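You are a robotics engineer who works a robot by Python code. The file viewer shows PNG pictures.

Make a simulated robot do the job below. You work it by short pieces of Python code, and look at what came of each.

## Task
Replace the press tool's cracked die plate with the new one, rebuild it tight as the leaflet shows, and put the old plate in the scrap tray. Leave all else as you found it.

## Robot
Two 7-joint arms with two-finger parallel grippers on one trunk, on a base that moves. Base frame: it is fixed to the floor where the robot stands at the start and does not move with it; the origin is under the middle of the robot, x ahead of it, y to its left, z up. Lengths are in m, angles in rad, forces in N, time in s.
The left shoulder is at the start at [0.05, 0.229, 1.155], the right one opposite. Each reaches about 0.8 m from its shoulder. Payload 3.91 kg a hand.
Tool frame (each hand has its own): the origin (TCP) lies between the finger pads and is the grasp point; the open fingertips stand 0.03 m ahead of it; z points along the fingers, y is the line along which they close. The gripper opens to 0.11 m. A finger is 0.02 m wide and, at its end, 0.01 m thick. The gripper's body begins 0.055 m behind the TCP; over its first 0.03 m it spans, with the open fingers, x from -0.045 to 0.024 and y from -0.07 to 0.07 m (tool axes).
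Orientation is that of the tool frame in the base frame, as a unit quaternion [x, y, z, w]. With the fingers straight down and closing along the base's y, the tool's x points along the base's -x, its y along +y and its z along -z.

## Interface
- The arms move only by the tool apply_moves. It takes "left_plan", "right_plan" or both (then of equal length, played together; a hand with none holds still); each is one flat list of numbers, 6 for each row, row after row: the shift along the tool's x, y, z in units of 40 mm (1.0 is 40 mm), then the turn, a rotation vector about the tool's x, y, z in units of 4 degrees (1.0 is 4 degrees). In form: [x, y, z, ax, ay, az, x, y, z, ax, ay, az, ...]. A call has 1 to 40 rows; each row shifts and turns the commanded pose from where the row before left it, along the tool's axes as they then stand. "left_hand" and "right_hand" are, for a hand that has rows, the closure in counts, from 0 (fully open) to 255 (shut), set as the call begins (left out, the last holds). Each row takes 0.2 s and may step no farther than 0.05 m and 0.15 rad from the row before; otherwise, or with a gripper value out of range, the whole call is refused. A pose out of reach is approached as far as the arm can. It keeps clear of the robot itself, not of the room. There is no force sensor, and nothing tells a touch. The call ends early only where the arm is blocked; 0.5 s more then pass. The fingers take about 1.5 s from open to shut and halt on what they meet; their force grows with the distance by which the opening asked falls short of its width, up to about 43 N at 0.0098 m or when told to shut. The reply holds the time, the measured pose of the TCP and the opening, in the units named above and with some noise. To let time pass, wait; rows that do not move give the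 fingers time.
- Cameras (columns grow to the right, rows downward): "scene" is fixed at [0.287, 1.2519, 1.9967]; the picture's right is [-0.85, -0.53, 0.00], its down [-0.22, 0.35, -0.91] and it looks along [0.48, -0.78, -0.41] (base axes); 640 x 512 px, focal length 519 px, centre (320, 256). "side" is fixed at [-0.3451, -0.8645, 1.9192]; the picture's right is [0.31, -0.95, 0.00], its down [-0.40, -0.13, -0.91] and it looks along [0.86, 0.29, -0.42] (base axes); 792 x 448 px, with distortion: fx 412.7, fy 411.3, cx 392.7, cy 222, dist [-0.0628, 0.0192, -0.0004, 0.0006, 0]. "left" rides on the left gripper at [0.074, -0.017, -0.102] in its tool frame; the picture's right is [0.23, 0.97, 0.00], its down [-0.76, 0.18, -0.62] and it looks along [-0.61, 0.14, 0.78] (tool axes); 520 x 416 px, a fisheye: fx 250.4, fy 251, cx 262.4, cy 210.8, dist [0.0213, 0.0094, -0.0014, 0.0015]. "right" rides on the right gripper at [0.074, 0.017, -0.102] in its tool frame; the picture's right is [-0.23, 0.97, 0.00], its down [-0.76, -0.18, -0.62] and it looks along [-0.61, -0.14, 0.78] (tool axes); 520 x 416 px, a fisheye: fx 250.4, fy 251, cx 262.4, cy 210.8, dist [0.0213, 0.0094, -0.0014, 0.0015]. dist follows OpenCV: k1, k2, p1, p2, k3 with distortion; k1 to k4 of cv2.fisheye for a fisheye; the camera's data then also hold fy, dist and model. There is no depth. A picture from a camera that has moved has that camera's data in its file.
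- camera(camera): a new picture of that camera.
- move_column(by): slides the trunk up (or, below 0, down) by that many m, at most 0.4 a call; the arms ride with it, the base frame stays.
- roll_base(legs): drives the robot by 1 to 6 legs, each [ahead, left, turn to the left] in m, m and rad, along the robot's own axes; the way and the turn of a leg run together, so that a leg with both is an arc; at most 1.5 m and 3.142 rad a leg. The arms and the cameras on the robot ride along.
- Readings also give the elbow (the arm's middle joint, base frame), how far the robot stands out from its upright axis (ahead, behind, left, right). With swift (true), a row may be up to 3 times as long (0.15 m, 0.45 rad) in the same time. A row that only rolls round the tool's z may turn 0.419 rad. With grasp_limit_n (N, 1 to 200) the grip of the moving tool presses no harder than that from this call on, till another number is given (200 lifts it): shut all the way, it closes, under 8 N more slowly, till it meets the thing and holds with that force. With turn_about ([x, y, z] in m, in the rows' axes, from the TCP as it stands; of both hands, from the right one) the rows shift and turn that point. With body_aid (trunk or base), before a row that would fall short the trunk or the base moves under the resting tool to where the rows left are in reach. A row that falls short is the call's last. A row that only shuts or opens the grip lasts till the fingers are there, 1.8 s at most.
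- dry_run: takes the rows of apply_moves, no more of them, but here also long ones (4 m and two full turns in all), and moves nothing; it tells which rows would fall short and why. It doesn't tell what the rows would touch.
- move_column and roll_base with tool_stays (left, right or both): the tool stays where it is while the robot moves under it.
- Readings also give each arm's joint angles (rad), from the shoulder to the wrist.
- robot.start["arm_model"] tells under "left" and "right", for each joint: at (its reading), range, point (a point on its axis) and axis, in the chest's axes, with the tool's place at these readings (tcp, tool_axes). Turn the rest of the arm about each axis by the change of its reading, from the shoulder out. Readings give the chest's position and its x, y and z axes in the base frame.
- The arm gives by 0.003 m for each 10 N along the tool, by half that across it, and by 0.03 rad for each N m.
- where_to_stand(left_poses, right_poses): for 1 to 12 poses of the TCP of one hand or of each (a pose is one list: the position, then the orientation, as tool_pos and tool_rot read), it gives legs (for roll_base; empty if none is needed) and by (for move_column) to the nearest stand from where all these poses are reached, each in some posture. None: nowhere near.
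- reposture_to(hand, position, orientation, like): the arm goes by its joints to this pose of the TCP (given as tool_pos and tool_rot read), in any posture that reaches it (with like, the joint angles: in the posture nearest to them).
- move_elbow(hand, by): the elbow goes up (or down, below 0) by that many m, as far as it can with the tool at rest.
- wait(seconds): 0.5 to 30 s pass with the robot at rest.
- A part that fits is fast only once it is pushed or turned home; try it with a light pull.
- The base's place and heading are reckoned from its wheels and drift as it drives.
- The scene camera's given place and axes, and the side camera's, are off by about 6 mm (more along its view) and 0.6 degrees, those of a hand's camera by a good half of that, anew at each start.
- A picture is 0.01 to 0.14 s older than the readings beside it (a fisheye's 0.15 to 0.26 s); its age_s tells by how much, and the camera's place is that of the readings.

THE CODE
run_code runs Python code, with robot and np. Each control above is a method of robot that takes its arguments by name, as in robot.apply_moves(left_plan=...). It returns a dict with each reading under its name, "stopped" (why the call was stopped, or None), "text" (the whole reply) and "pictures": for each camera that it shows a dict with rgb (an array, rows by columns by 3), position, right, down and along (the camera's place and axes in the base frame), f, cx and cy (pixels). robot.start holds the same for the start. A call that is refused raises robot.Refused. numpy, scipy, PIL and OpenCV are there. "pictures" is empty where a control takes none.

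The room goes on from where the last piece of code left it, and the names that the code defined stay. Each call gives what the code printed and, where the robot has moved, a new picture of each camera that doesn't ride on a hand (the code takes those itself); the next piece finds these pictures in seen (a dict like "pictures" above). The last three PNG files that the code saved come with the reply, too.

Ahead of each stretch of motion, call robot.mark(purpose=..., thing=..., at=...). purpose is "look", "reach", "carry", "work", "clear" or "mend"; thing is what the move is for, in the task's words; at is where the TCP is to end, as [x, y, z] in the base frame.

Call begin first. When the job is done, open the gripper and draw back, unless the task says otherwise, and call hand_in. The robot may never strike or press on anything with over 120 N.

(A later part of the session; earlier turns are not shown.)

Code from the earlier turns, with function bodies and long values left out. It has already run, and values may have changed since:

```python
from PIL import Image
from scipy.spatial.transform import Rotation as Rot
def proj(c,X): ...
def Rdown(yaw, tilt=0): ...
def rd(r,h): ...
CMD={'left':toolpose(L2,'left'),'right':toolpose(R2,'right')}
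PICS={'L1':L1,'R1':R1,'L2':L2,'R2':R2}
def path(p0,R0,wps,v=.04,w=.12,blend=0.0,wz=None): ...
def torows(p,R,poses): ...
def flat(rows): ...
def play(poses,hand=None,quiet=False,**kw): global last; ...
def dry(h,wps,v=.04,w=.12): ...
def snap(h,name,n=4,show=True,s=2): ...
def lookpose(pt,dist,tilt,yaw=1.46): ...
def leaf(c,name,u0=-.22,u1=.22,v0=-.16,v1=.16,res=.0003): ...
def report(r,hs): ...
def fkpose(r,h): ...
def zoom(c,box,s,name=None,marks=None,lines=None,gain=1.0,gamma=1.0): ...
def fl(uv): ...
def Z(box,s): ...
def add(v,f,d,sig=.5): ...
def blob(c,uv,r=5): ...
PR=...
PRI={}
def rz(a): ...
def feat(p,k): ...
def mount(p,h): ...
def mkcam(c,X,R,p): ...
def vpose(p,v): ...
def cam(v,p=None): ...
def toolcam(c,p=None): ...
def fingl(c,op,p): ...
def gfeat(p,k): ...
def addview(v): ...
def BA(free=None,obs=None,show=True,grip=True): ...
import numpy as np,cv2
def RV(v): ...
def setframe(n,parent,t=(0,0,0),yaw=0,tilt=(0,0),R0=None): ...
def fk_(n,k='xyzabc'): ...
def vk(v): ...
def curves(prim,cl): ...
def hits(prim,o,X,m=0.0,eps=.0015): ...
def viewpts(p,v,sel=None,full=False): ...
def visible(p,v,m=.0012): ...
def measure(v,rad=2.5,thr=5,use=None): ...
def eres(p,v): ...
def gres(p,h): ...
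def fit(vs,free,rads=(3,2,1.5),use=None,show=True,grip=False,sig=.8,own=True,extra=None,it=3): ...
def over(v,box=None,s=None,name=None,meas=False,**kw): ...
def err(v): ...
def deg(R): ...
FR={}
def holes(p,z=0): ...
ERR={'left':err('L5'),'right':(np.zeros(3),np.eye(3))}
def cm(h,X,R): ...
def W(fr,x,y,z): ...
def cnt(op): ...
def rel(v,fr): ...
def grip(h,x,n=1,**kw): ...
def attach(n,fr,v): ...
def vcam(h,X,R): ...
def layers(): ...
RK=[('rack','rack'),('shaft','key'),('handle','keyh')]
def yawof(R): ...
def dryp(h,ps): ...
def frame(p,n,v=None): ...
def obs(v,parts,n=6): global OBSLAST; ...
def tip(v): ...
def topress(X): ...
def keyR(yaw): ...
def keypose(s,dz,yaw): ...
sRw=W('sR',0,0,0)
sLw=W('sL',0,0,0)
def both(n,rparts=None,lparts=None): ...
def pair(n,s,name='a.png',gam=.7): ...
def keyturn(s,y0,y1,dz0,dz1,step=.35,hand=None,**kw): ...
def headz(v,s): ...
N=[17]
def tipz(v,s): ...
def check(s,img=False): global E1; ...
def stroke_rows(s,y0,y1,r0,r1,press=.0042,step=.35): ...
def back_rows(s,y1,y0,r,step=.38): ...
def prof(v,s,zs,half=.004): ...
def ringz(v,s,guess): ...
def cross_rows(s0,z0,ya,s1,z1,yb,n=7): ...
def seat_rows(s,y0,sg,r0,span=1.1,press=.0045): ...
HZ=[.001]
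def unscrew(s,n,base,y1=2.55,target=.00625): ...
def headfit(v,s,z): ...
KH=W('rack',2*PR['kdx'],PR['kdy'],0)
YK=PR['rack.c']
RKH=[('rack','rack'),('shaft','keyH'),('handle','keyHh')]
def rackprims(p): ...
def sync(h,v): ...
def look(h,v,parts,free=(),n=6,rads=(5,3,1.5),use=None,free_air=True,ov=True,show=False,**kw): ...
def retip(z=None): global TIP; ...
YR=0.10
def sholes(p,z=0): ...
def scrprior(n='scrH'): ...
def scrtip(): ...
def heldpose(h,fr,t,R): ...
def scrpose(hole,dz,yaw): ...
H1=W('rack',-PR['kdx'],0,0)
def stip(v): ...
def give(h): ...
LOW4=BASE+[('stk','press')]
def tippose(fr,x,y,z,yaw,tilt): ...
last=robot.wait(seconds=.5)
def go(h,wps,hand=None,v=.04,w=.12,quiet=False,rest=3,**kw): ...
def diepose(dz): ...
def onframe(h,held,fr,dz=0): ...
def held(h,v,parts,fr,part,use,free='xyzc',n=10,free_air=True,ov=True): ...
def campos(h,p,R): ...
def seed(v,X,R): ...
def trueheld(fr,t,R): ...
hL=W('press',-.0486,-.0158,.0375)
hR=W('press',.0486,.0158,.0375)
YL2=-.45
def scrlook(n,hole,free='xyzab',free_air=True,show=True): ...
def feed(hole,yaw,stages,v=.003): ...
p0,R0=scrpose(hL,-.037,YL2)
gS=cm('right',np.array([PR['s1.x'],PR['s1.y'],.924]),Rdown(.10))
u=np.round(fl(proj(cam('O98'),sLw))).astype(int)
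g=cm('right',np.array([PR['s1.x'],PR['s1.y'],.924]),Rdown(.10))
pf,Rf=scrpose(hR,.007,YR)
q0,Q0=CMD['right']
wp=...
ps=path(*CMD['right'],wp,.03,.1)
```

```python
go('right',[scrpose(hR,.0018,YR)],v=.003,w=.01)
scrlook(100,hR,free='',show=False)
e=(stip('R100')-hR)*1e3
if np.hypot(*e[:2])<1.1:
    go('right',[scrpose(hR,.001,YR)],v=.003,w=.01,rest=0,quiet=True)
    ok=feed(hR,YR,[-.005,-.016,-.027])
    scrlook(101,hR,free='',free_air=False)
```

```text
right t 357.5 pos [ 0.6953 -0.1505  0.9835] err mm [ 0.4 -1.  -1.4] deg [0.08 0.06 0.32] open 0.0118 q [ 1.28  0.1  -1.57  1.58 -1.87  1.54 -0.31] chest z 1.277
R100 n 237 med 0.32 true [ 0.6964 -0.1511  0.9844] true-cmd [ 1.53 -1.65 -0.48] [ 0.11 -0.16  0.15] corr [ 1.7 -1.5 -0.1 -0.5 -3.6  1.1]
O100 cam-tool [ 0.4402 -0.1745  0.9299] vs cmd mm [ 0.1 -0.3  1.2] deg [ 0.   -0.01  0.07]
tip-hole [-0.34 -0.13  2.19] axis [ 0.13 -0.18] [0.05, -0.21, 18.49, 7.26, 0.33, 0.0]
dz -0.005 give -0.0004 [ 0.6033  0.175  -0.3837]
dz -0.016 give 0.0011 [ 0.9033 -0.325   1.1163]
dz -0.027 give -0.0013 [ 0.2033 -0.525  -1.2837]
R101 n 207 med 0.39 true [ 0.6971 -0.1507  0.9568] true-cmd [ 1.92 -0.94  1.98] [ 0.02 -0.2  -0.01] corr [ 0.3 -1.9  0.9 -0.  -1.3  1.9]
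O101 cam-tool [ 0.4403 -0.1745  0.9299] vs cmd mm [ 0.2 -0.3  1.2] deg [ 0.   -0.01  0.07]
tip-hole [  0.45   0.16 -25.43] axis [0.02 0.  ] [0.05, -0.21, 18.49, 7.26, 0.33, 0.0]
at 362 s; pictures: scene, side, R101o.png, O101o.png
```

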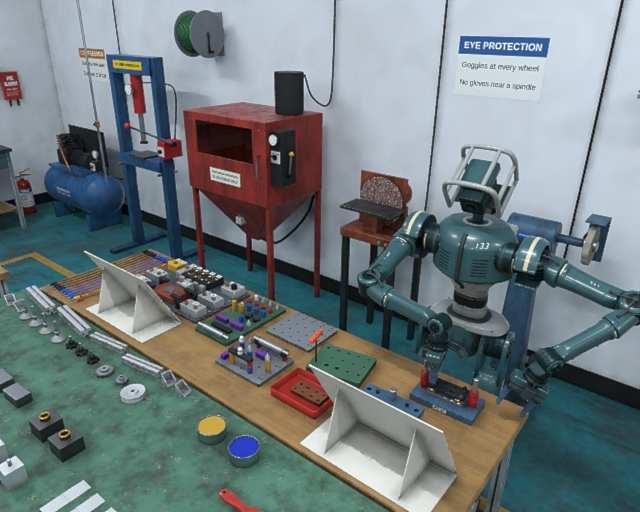

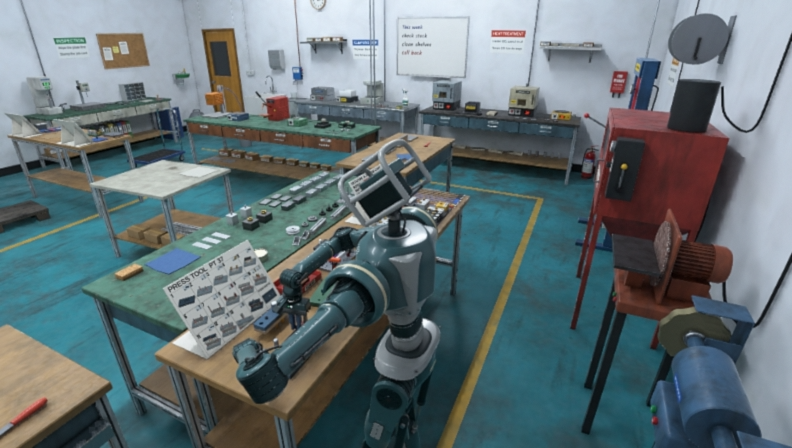

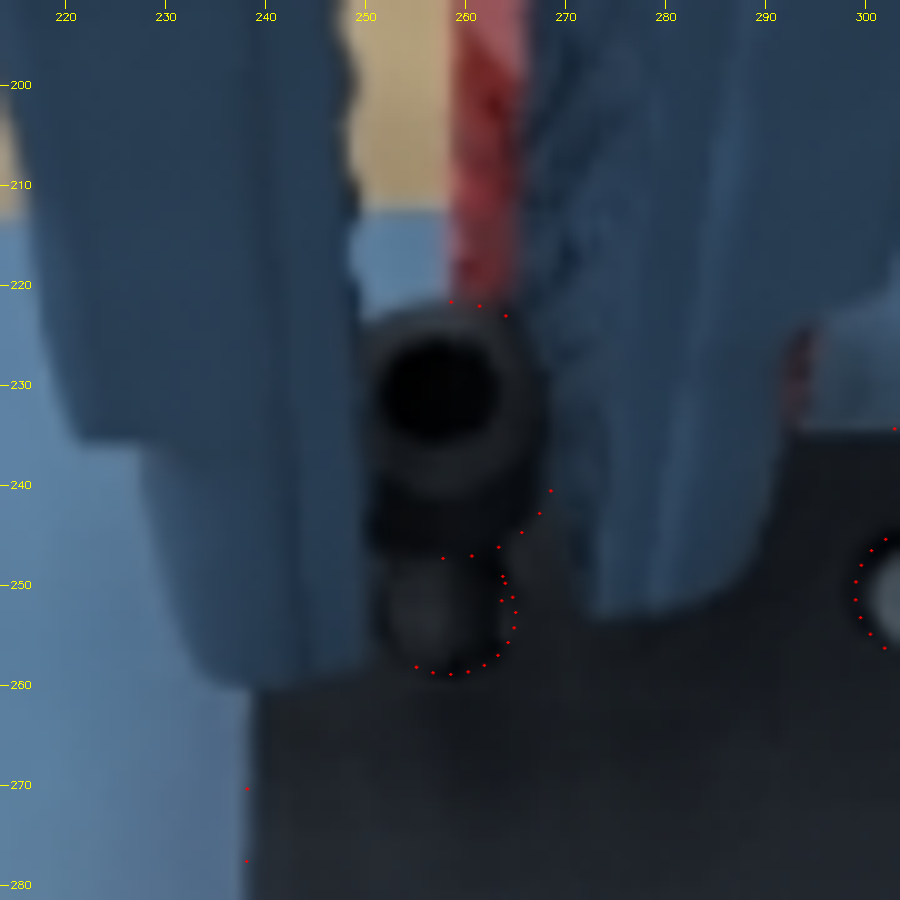

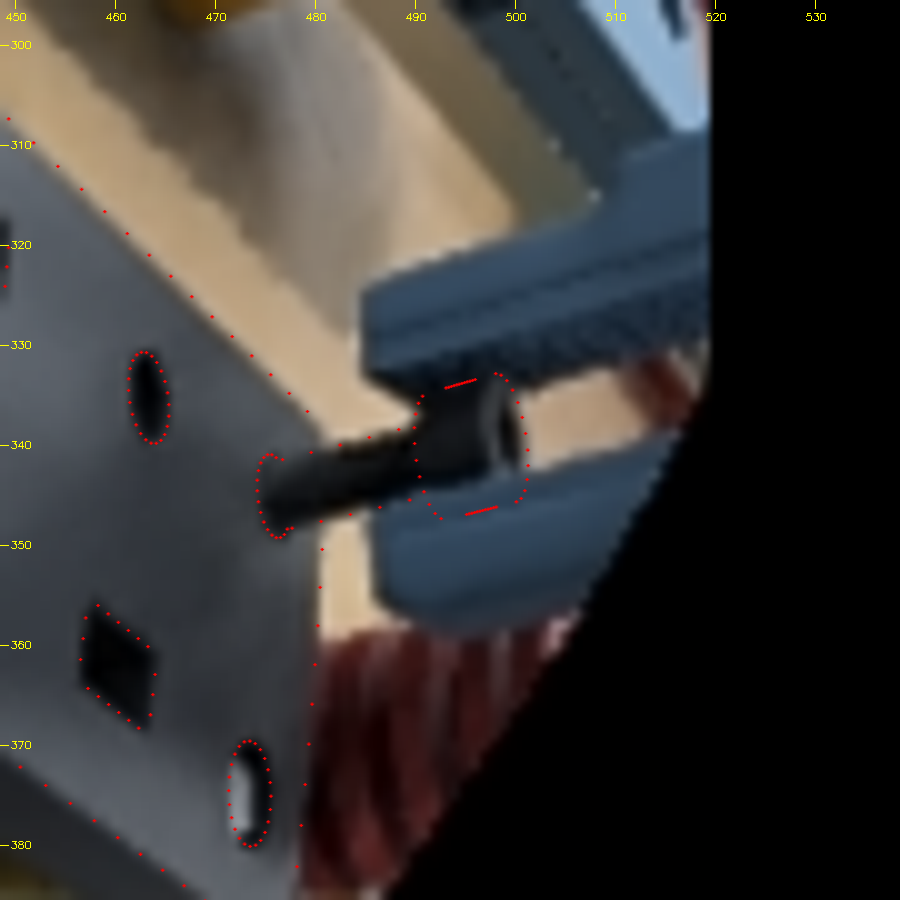

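```python
ERR['right']=(ERR['right'][0]+[.0003,.0001,.001],ERR['right'][1])
go('right',[(*scrpose(hR,-.034,YR),.003),(*scrpose(hR,-.0392,YR),.002)],w=.01,rest=2)
print('give',give('right'))
scrlook(102,hR,free='',free_air=False,show=False)
print(KH,YK,[round(PR[k],4) for k in fk_('key')],[round(PR[k],4) for k in fk_('keyh')],FR['key'],FR['keyh'],FR['keyH'],FR['keyHh'],[round(PR[k],4) for k in fk_('keyH')],[round(PR[k],4) for k in fk_('keyHh')])
```

```text
right t 363.8 pos [ 0.6954 -0.1503  0.9446] err mm [ 0.5 -0.4  3. ] deg [-0.16 -0.34  0.06] open 0.0118 q [ 1.22  0.09 -1.62  1.52 -1.92  1.47 -0.33] chest z 1.2769
give 0.003016287116512806
R102 n 192 med 0.27 true [ 0.696  -0.1512  0.9459] true-cmd [ 1.1  -1.34  4.27] [ 0.05 -0.29 -0.01] corr [ 0.7 -0.6 -0.3  2.1 -1.6  3.1]
O102 cam-tool [ 0.4399 -0.1743  0.9289] vs cmd mm [-0.2 -0.1  0.2] deg [0.07 0.06 0.05]
tip-hole [ -0.51  -0.39 -36.33] axis [-0.07 -0.03] [0.05, -0.21, 18.49, 7.26, 0.33, 0.0]
[ 1.1202 -0.0995  0.8733] 0.06663867622437358 [1.1178, -0.0961, 0.9803, -0.023, -0.0139, 0.0665] [0.0, 0.0, 0.0, 0.0, 0.0, 0.0] ('world', array([[1., 0., 0.],
       [0., 1., 0.],
       [0., 0., 1.]])) ('key', array([[ 1., -0.,  0.],
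       [ 0.,  0.,  1.],
       [-0., -1.,  0.]])) ('tool', array([[-1.,  0., -0.],
       [ 0.,  1.,  0.],
       [ 0.,  0., -1.]])) ('keyH', array([[ 1., -0.,  0.],
       [ 0.,  0.,  1.],
       [-0., -1.,  0.]])) [0.0001, 0.0002, 0.0047, 0.0109, -0.0187, -0.0017] [0.0, 0.0, 0.0, 0.0, 0.0, 0.0]
at 364 s; pictures: scene, side
```

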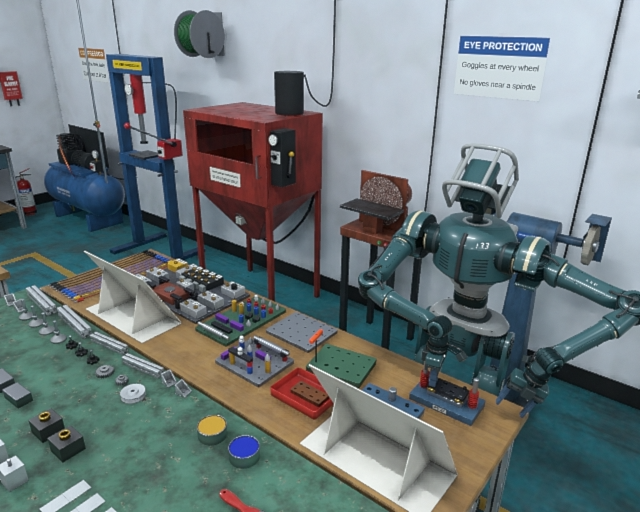

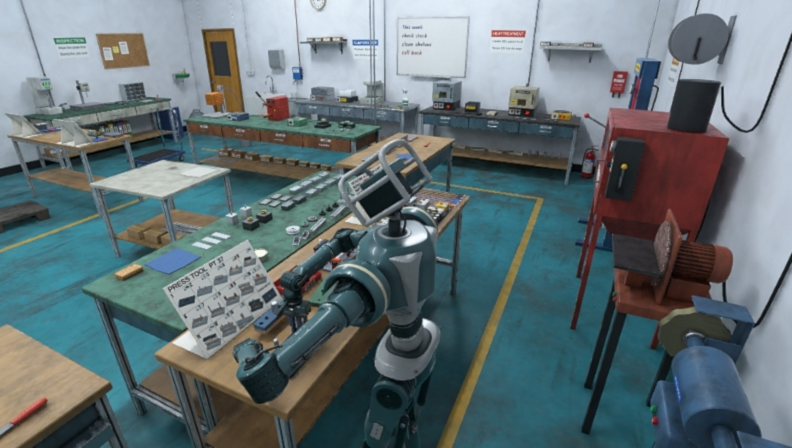

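```python
p0,R0=scrpose(hR,-.037,YR)
robot.mark(purpose='clear',thing='second long screw',at=[float(x) for x in p0+[0,0,.06]])
play({'right':[(p0,R0)]*3},{'right':cnt(.030)},quiet=True);print(last['right_opening'])
gK=cm('right',np.array([1.1185,-.098,.9853]),Rdown(YK))
wp=[(p0+[0,0,.02],R0,.012),(p0+[0.002,0.002,.075],R0),(W('press',.10,.03,.165),R0),(gK[0]+[-.06,-.006,.055],gK[1]),(gK[0]+[0,0,.04],gK[1],.025)]
ps=path(*CMD['right'],wp,.04,.1)
print(np.round([topress(p)*1e3 for p,R in ps]).tolist())
play({'right':ps[:5]},quiet=True)
robot.mark(purpose='reach',thing='T-key',at=[1.1185,-.098,.9853])
play({'right':ps[5:]+[ps[-1]]*3},{'right':cnt(.108)})
c=look('right','R103',RK,use=['rack'],n=8,ov=False)
PRI['key.z']=(.9803,.0004)
fit(['R103'],fk_('key','xyzabc'),rads=(7,5,3,1.5),use=['shaft','handle'],own=False,show=False)
print([round(PR[k],4) for k in fk_('key')]);over('R103')
obs('O103',LOW4,10);fit(['O103'],[],rads=(2,1.5),use=['base','pillars','stk'],show=False)
print('head',headz('O103',sRw+[0,0,.0063]),ringz('O103',sRw,.0063),ringz('O103',sLw,.0063))
u=np.round(fl(proj(cam('O103'),sRw))).astype(int);over('O103',(u[0]-30,u[1]-30,u[0]+30,u[1]+30),s=15)
```

```text
0.0308
[[47.0, 17.0, 75.0], [47.0, 17.0, 86.0], [48.0, 18.0, 120.0], [63.0, 22.0, 150.0], [98.0, 30.0, 164.0], [136.0, 38.0, 165.0], [174.0, 47.0, 165.0], [213.0, 55.0, 165.0], [251.0, 64.0, 164.0], [289.0, 72.0, 164.0], [327.0, 81.0, 164.0], [366.0, 90.0, 164.0], [403.0, 98.0, 164.0], [427.0, 103.0, 158.0], [450.0, 107.0, 152.0], [462.0, 110.0, 149.0]]
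right t 369.1 pos [ 1.1163 -0.0982  1.0266] err mm [-0.5 -1.2  2.7] deg [-0.44 -0.12 -0.09] open 0.1078 q [ 1.32  1.02 -1.41  1.53 -1.69  1.52 -1.25] chest z 1.2767
R103 n 252 med 0.26 true [ 1.117  -0.0979  1.0273] true-cmd [ 0.27 -0.89  3.37] [-0.28 -0.22  0.08] corr [ 0.6 -0.4 -0.7  0.  -1.4  2.9]
[1.1217, -0.1, 0.9803, 0.0004, 0.001, 0.0577]
O103 cam-tool [ 0.4401 -0.1744  0.9291] vs cmd mm [-0.  -0.2  0.4] deg [-0.11  0.05 -0.02]
head 51.24165742921865 6.387319050660691 6.186783380817972
at 369 s; pictures: scene, side, R103o.png, O103o.png
```

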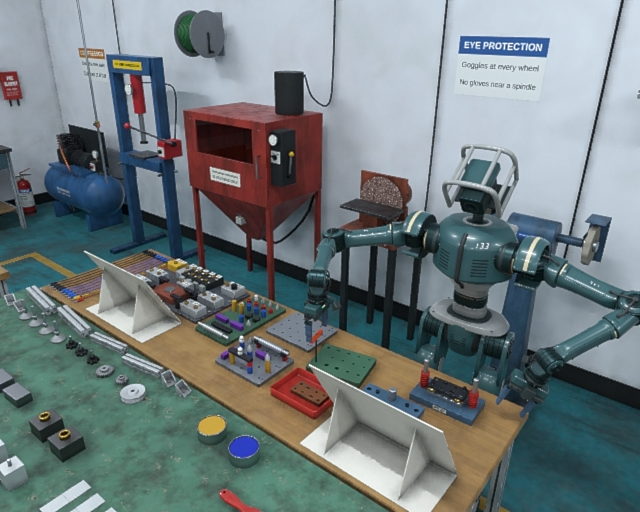

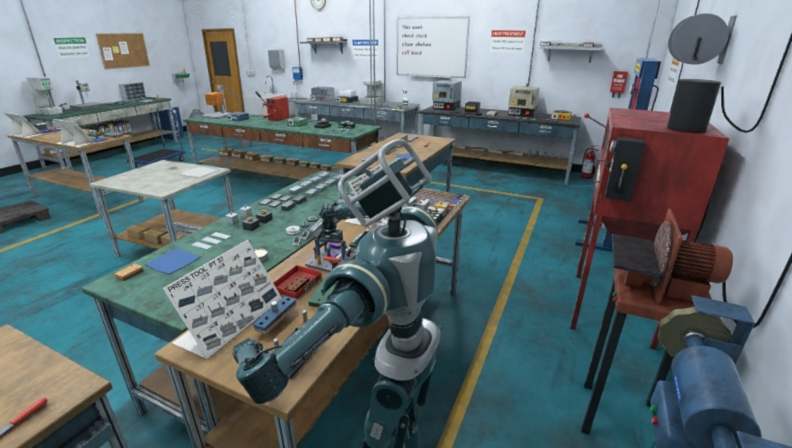

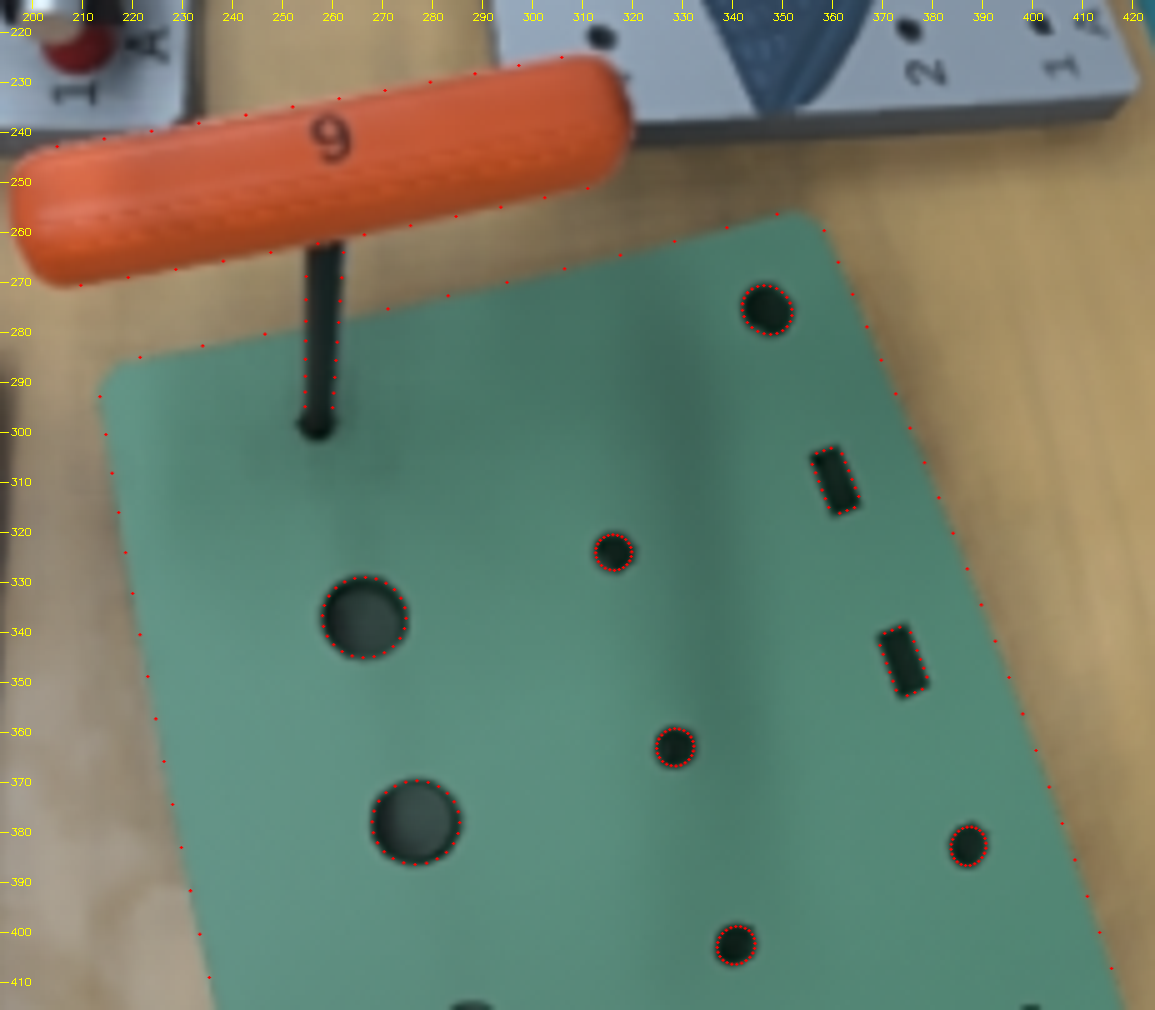

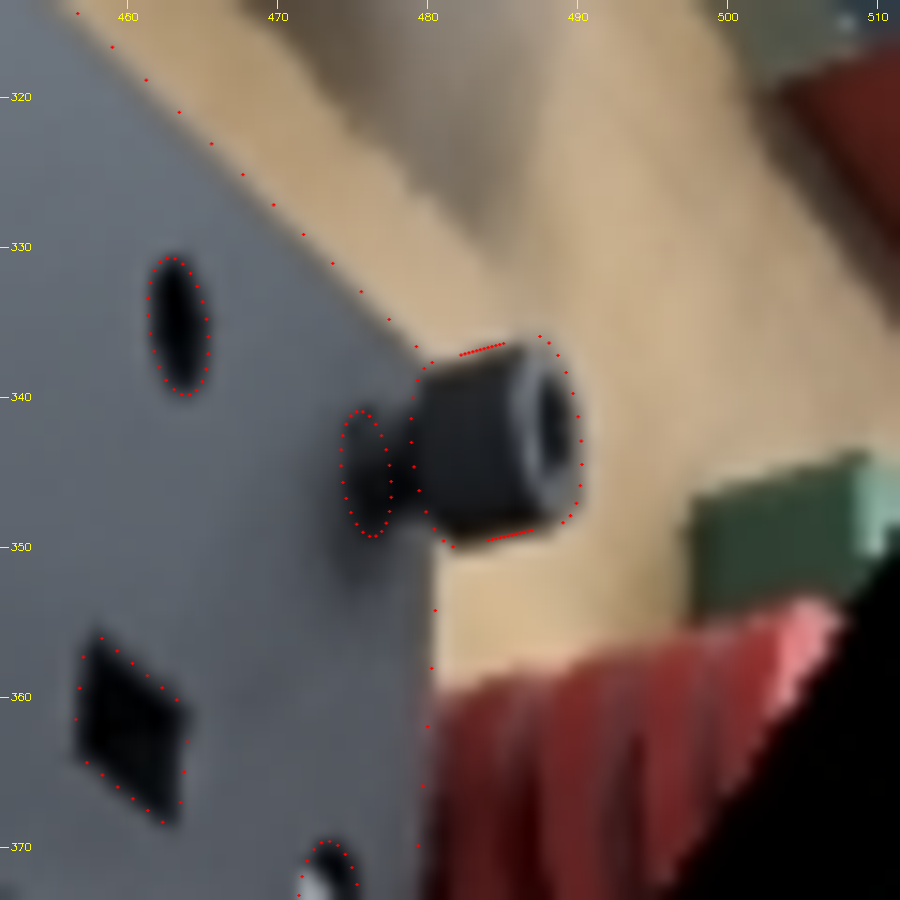

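```python
YK=0.06
g=cm('right',np.array([1.1213,-.0999,.9853]),Rdown(YK))
go('right',[(g[0]+[0,0,.018],g[1],.012),(g[0],g[1],.008)],v=.012,w=.05,rest=1)
grip('right',255,n=1)
play({'right':[CMD['right']]*2},quiet=True)
c=look('right','R104',RKH,use=['rack'],n=8,ov=False,free_air=False)
print([round(PR[k],4) for k in fk_('keyH')]);print({k:PRI.get(k) for k in fk_('keyH')})
over('R104')
```

```text
right t 370.7 pos [ 1.1219 -0.0994  0.9837] err mm [ 1.3  0.4 -1.6] deg [ 0.41 -0.08  0.1 ] open 0.1078 q [ 1.25  1.02 -1.44  1.5  -1.74  1.41 -1.25] chest z 1.2767
right t 371.9 pos [ 1.1218 -0.0993  0.9836] err mm [ 1.2  0.5 -1.7] deg [ 0.41 -0.08  0.1 ] open 0.0836 q [ 1.25  1.02 -1.44  1.5  -1.74  1.41 -1.25] chest z 1.2767
R104 n 242 med 0.34 true [ 1.121  -0.0992  0.9838] true-cmd [ 0.41  0.62 -1.57] [ 0.34 -0.19  0.07] corr [ 0.2 -0.   0.8 -1.4 -0.9  0.6]
[0.0001, 0.0002, 0.0047, 0.0109, -0.0187, -0.0017]
{'keyH.x': (0, 0.001), 'keyH.y': (0, 0.0005), 'keyH.z': (0.005, 0.0008), 'keyH.a': (0, 0.02), 'keyH.b': (0, 0.02), 'keyH.c': (0, 0.02)}
at 372 s; pictures: scene, side, R104o.png
```

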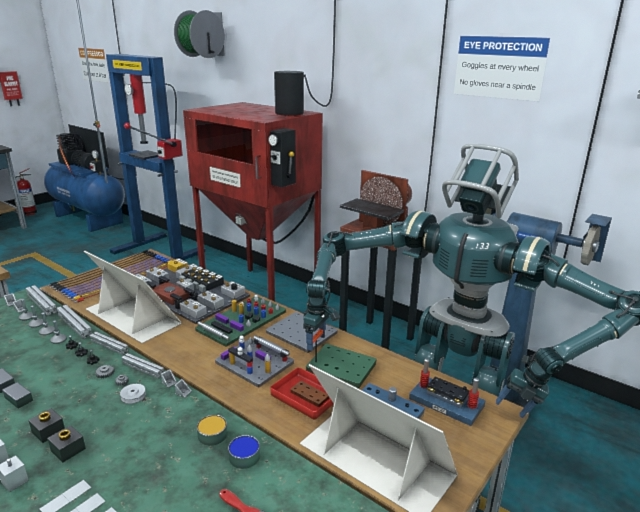

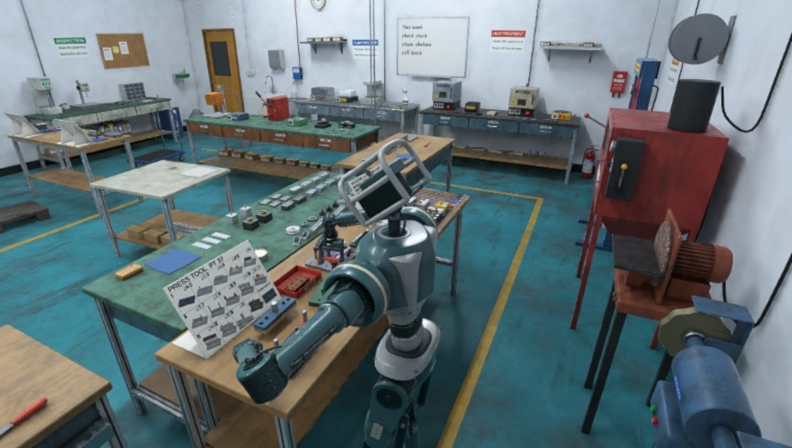

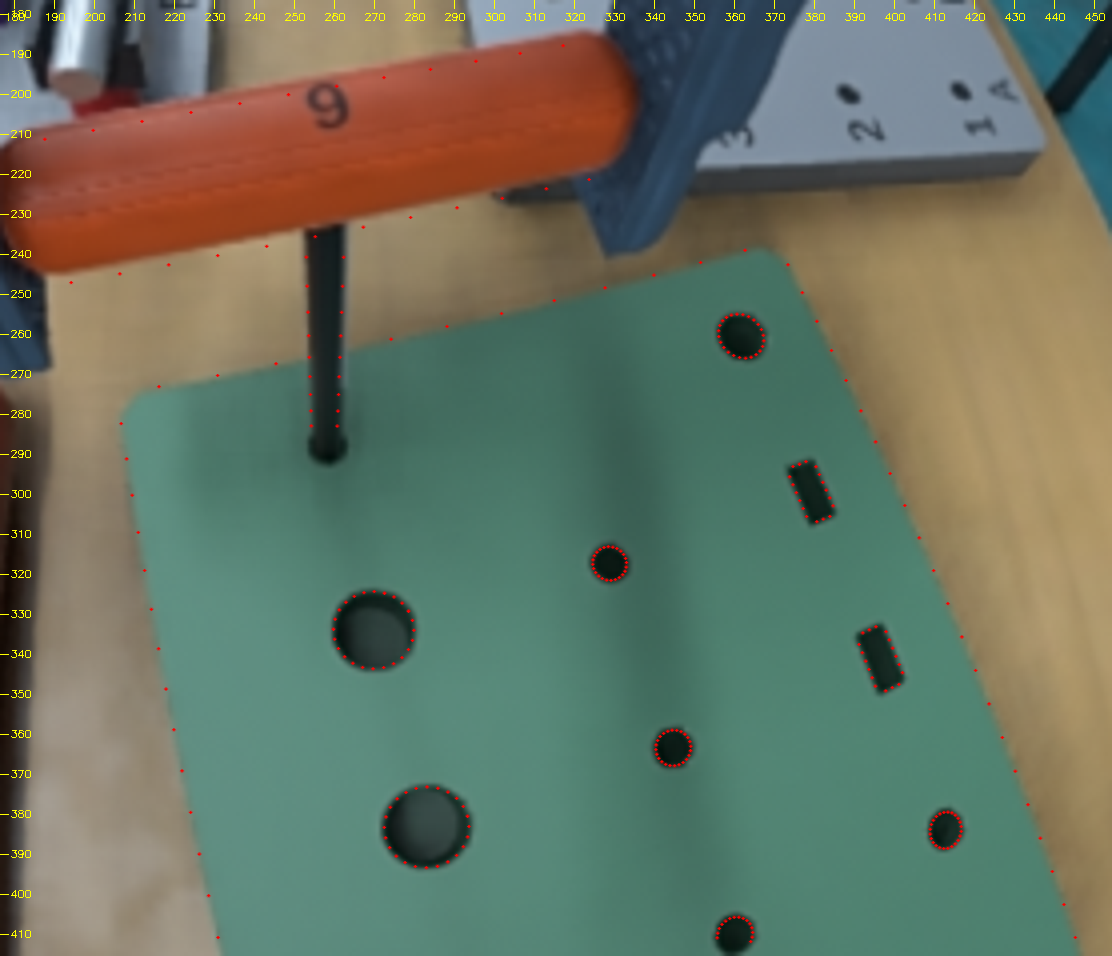

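```python
PRI['keyH.z']=(.0035,.0005)
fit(['R104'],fk_('keyH','xyzabc'),rads=(4,3,1.5),use=['shaft','handle'],own=False,show=False)
print([round(PR[k],4) for k in fk_('keyH')])
X,R=vpose(PR,'R104');TIP=R.T@(np.array([KH[0],KH[1],.9803-.1267])-X);print(TIP)
TIP=np.array([TIP[0],TIP[1],PR['keyH.z']+.1267])
e=ERR['right']
Y0=2.40
pf,Rf=keypose(sRw,.0063+.007,Y0)
robot.mark(purpose='carry',thing='T-key',at=[float(x) for x in pf])
q0,Q0=CMD['right']
wp=[(q0+[0,0,.026],Q0,.009),(q0+[-.005,0,.06],Q0),(np.array([1.04,-.10,1.08]),Rdown(.5)),(np.array([.76,-.112,1.082]),Rdown(2.05)),(np.array([.705,-.122,1.078]),Rdown(2.3),.02),(pf+[0,.003,.008],Rf,.015),(pf,Rf,.008)]
ps=path(*CMD['right'],wp,.03,.135);dryp('right',ps)
print(np.round([topress(p+R@TIP)*1e3 for p,R in ps]).tolist())
```

```text
[-0.0004, 0.0, 0.0032, 0.0091, 0.0055, -0.0008]
[ 0.0011 -0.0008  0.1301]
26 every row is in reach
[[465.0, 106.0, -15.0], [465.0, 106.0, -6.0], [465.0, 106.0, 2.0], [462.0, 106.0, 23.0], [451.0, 105.0, 44.0], [429.0, 102.0, 55.0], [406.0, 100.0, 65.0], [384.0, 98.0, 75.0], [360.0, 94.0, 75.0], [337.0, 91.0, 75.0], [313.0, 88.0, 76.0], [290.0, 85.0, 76.0], [266.0, 81.0, 76.0], [243.0, 78.0, 76.0], [219.0, 75.0, 76.0], [195.0, 72.0, 76.0], [172.0, 68.0, 77.0], [148.0, 65.0, 77.0], [124.0, 62.0, 77.0], [103.0, 58.0, 77.0], [84.0, 53.0, 75.0], [65.0, 48.0, 74.0], [53.0, 38.0, 71.0], [49.0, 24.0, 68.0], [48.0, 17.0, 62.0], [48.0, 16.0, 58.0]]
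at 372 s; pictures: scene, side
```

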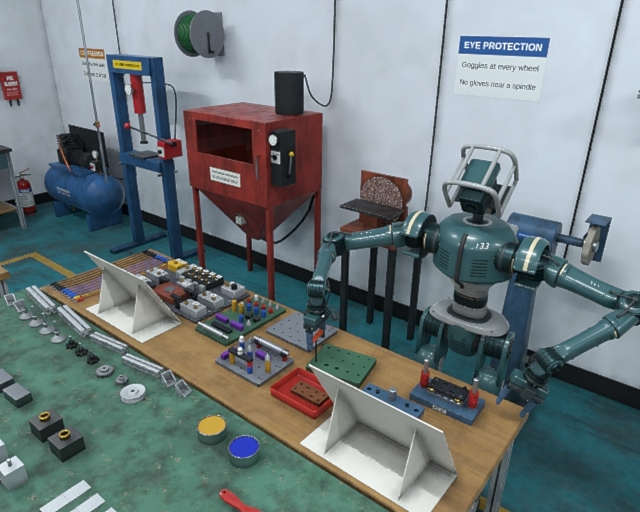

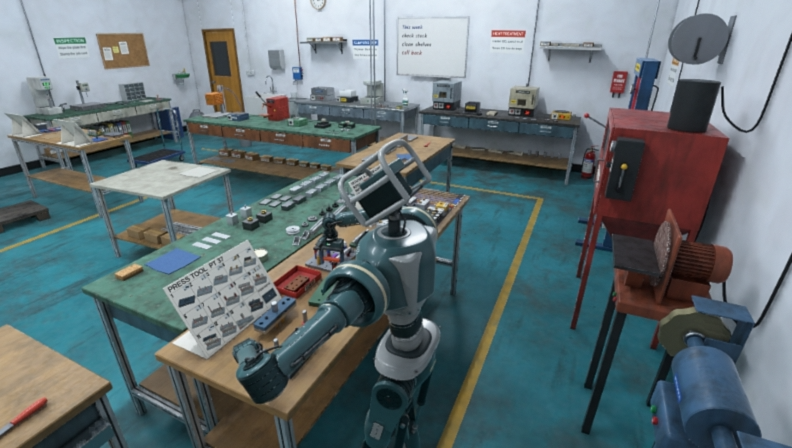

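```python
play({'right':ps+[ps[-1]]*3})
KP=[('shaft','keyH'),('handle','keyHh')]
setframe('sRh','press',(.0486,.0158,.0513));setframe('sLh','press',(-.0486,-.0158,.0513))
LOWH=LOW4+[('head','sRh'),('head','sLh')]
def keylook(n,s,hz,free='xyzabc',free_air=True,show=True):
    look('right','R%d'%n,LOWH+KP,use=['base','pillars','stk'],n=10,ov=False,free_air=False,rads=(4,3,1.5))
    obs('O%d'%n,LOWH+[('shaft','keyH@R%d'%n)],10);fit(['O%d'%n],[],rads=(2,1.5),use=['base','pillars','stk'],show=False)
    if free: fit(['R%d'%n,'O%d'%n],fk_('keyH',free),rads=(4,2,1.5),use=['base','pillars','stk','shaft','handle'],show=False)
    if free_air: sync('right','R%d'%n)
    t,Q=frame(PR,'keyH','R%d'%n);X,R=vpose(PR,'R%d'%n);tip=t+Q@[0,0,-.1267]
    print('model tip-screw',((tip-s-[0,0,hz])*1e3).round(2),'tip in tool',(R.T@(tip-X)*1e3).round(2),'TIP-screw',((X+R@TIP-s-[0,0,hz])*1e3).round(2),'axis',np.degrees(Q[:2,2]).round(2))
    if show:
        ims=[]
        for v in('R%d'%n,'O%d'%n):
            u=np.round(fl(proj(cam(v),s+[0,0,hz]))).astype(int)
            ims.append(zoom(PICS[v],(u[0]-20,u[1]-20,u[0]+20,u[1]+20),16,gamma=.7,gain=1.5,marks=[(proj(cam(v),np.array([s+[0,0,hz]])),(255,0,0)),(proj(cam(v),np.array([X+R@TIP])),(0,255,0)),(proj(cam(v),np.array([tip])),(0,255,255))]))
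        Image.fromarray(np.hstack(ims)).save('k.png')
    return R.T@(tip-X)
keylook(105,sRw,.0063);over('R105')
```

```text
right t 378.4 pos [ 0.6956 -0.1497  1.0609] err mm [-0.4  1.1 -2.3] deg [ 0.3   0.03 -0.12] open 0.0836 q [ 1.46  0.12 -1.52  1.63 -1.69  1.6  -2.57] chest z 1.2759
R105 n 293 med 0.22 true [ 0.6974 -0.1504  1.0619] true-cmd [ 1.39  0.43 -1.32] [ 0.41 -0.13 -0.11] corr [ 0.7 -1.3 -0.2  0.3 -2.9  1.5]
O105 cam-tool [ 0.4401 -0.1745  0.9291] vs cmd mm [-0.  -0.2  0.4] deg [-0.12  0.05 -0.01]
model tip-screw [0.64 1.76 4.66] tip in tool [  0.83  -1.07 130.31] TIP-screw [0.67 1.41 5.07] axis [-0.15 -0.2 ]
at 378 s; pictures: scene, side, k.png, R105o.png
```

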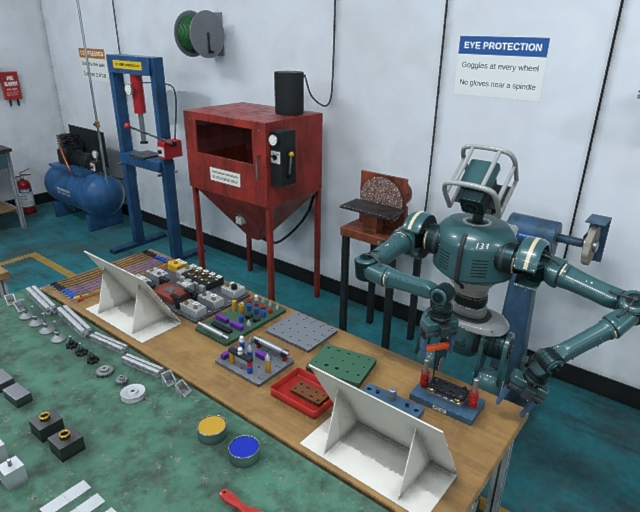

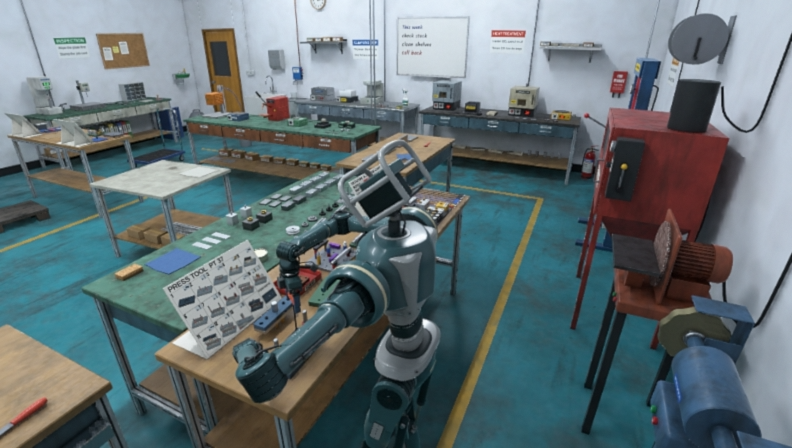

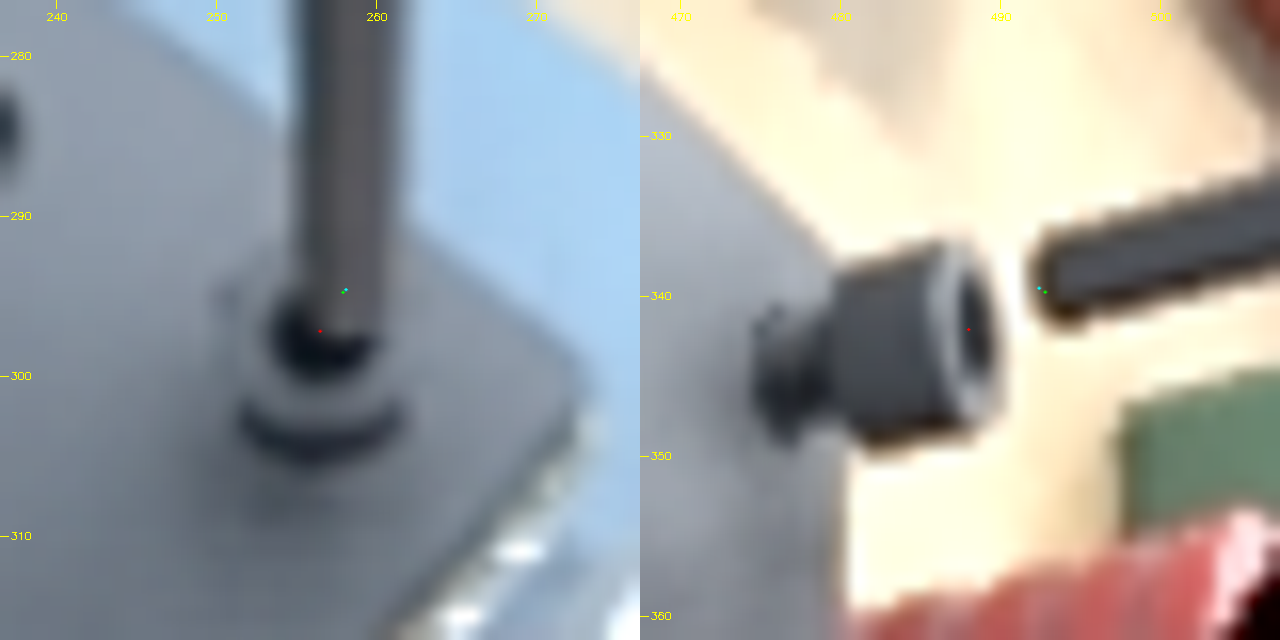

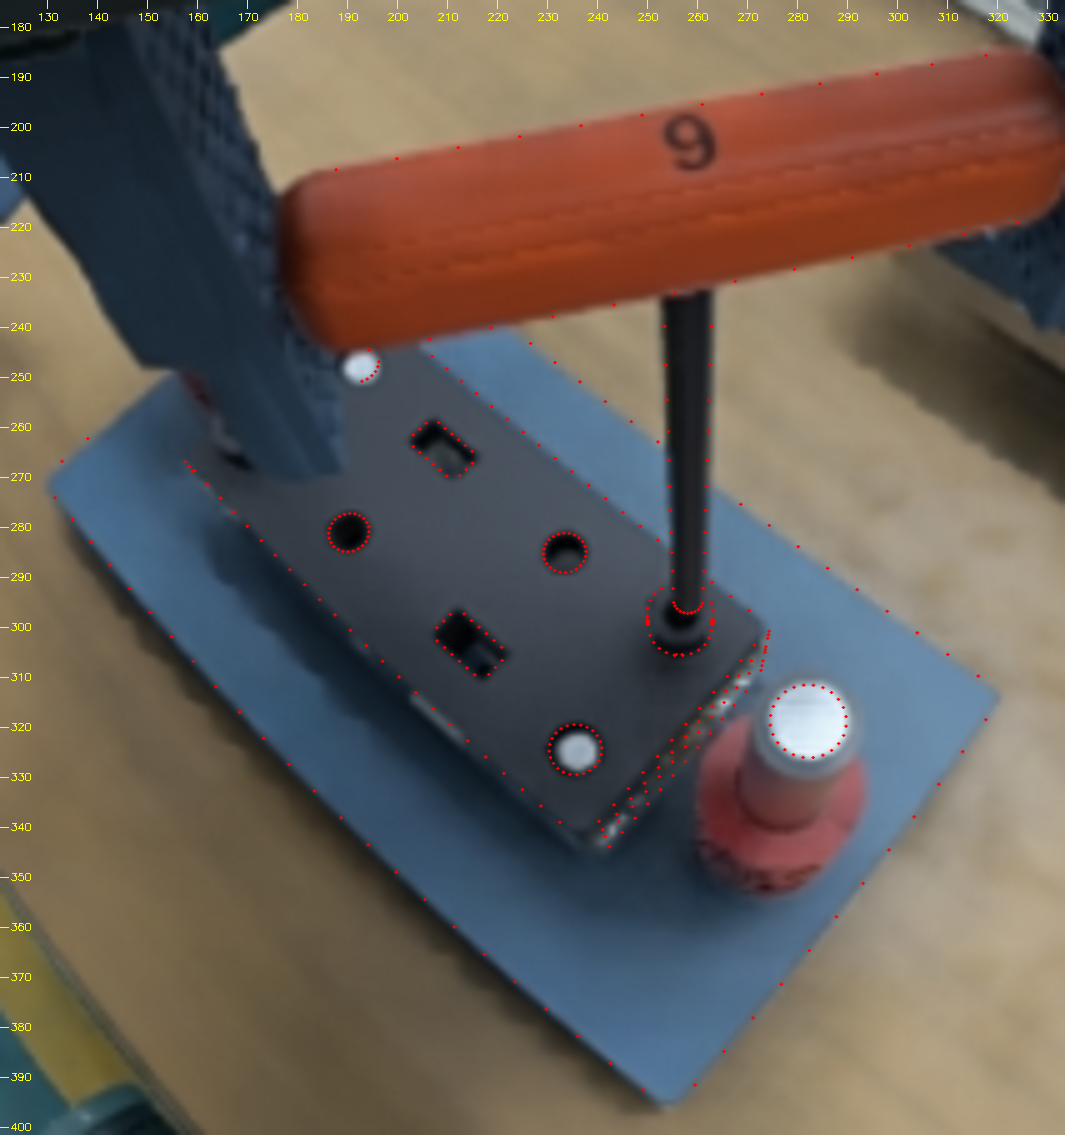

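```python
TIP=np.array([.0009,-.001,.1301])
robot.mark(purpose='work',thing='right long screw',at=[float(x) for x in keypose(sRw,-.003,Y0)[0]])
go('right',[keypose(sRw,.0063+.0015,Y0)],v=.003,w=.01)
keylook(106,sRw,.0063,free='')
```

```text
right t 379.5 pos [ 0.6964 -0.1505  1.0567] err mm [ 1.  -0.4 -1.4] deg [ 0.05 -0.19 -0.15] open 0.0836 q [ 1.45  0.11 -1.53  1.62 -1.69  1.6  -2.57] chest z 1.2759
R106 n 287 med 0.19 true [ 0.6963 -0.1516  1.0586] true-cmd [ 0.84 -1.48  0.45] [ 0.1  -0.45 -0.2 ] corr [ 0.8 -1.3 -0.4  0.5 -3.1  1.5]
O106 cam-tool [ 0.4401 -0.1745  0.9291] vs cmd mm [-0.  -0.2  0.4] deg [-0.12  0.05 -0.01]
model tip-screw [ 0.46 -0.47  1.98] tip in tool [  0.83  -1.07 130.31] TIP-screw [ 0.46 -0.56  2.19] axis [-0.54  0.16]
at 380 s; pictures: scene, side, k.png
```

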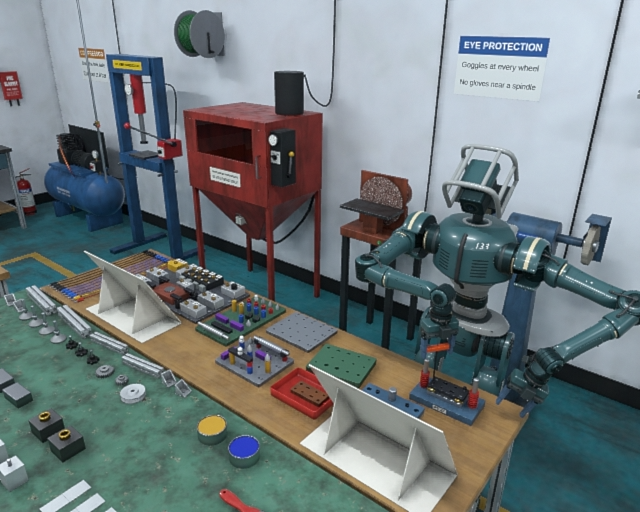

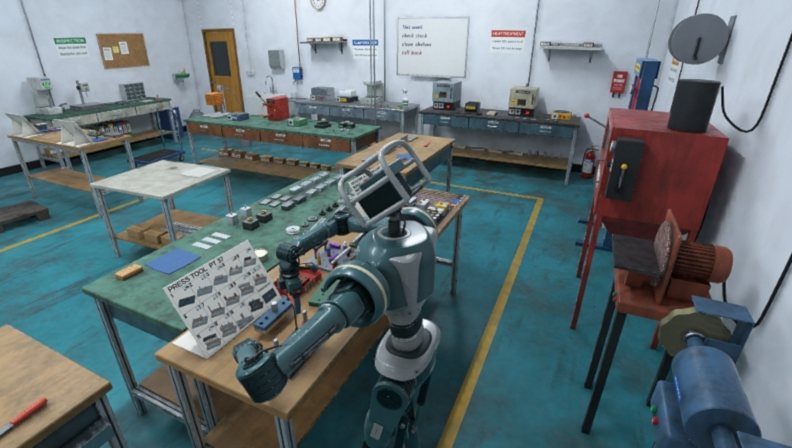

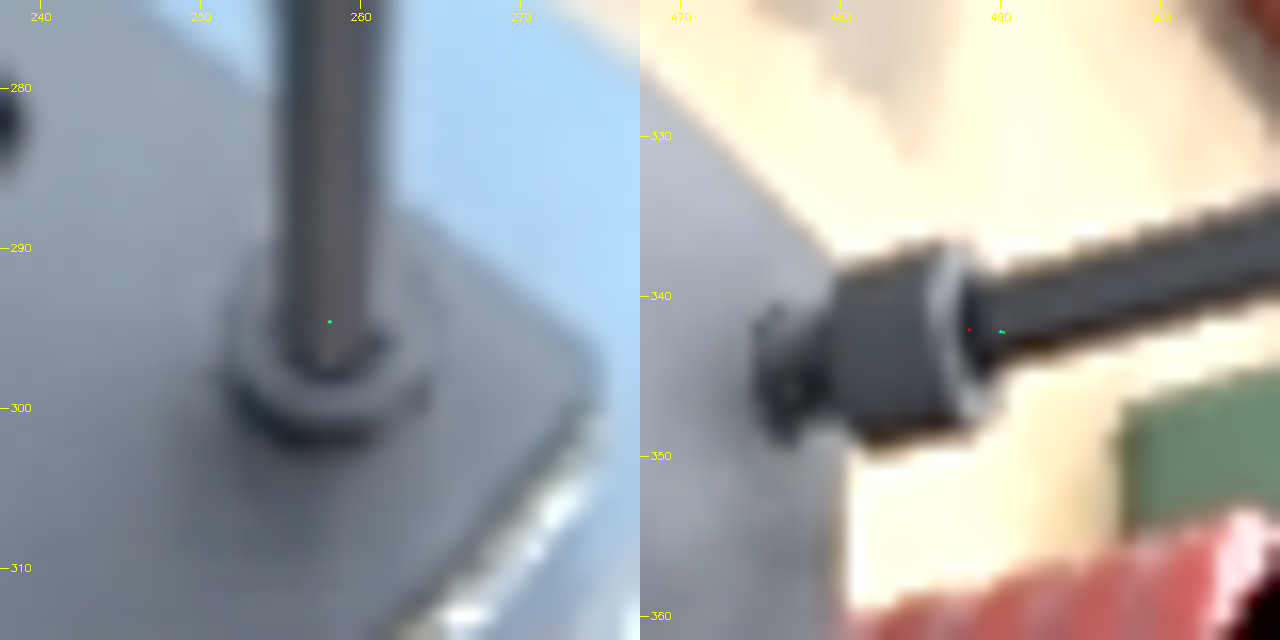

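```python
ERR['right']=(ERR['right'][0]-np.array([.0002,-.00025,0]),ERR['right'][1])
N[0]=106;HZ[0]=.0063
def lag():
    p,R=rd(last,'right');return Rot.from_matrix(R@CMD['right'][1].T).as_rotvec()[2]
def chk(s,guess,img=True):
    N[0]+=1;n=N[0];e=ERR['right'];c0=CMD['right']
    PR['sRh.z' if s is sRw else 'sLh.z']=.045+guess
    look('right','R%d'%n,LOWH+KP,use=['base','pillars','stk'],n=8,ov=False,free_air=False,rads=(4,3,1.5))
    obs('O%d'%n,LOWH,10);fit(['O%d'%n],[],rads=(2,1.5),use=['base','pillars','stk'],show=False)
    r=ringz('O%d'%n,s,guess);tz=tipz('R%d'%n,s)
    print('== ring %.2f  tip %s  depth %.2f yaw %.3f lag %.3f give %.4f open %.4f'%(r,tz.round(2),r-tz[2],yawof(vpose(PR,'R%d'%n)[1]),lag(),give('right'),last['right_opening']))
    if img: pair(n,s+[0,0,guess])
    return r
ps=seat_rows(sRw,Y0,-1,.0063)
play({'right':ps+[ps[-1]]*3})
chk(sRw,.0062)
```

```text
right t 382.2 pos [ 0.6956 -0.1509  1.0529] err mm [-0.9 -0.9  1.7] deg [-0.02  0.22  0.02] open 0.0836 q [ 1.41  0.12 -1.5   1.63 -1.73  1.62 -1.48] chest z 1.2759
R107 n 357 med 0.21 true [ 0.6968 -0.1508  1.0517] true-cmd [ 0.34 -0.76  0.58] [-0.12  0.06 -0.11] corr [ 1.6 -0.4 -2.   2.  -3.3 -0.6]
O107 cam-tool [ 0.44   -0.1746  0.9292] vs cmd mm [-0.1 -0.4  0.5] deg [-0.1   0.05 -0.01]
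== ring 6.04  tip [-0.39 -0.22  1.64]  depth 4.39 yaw 1.298 lag 0.000 give 0.0017 open 0.0836
at 382 s; pictures: scene, side, a.png
```

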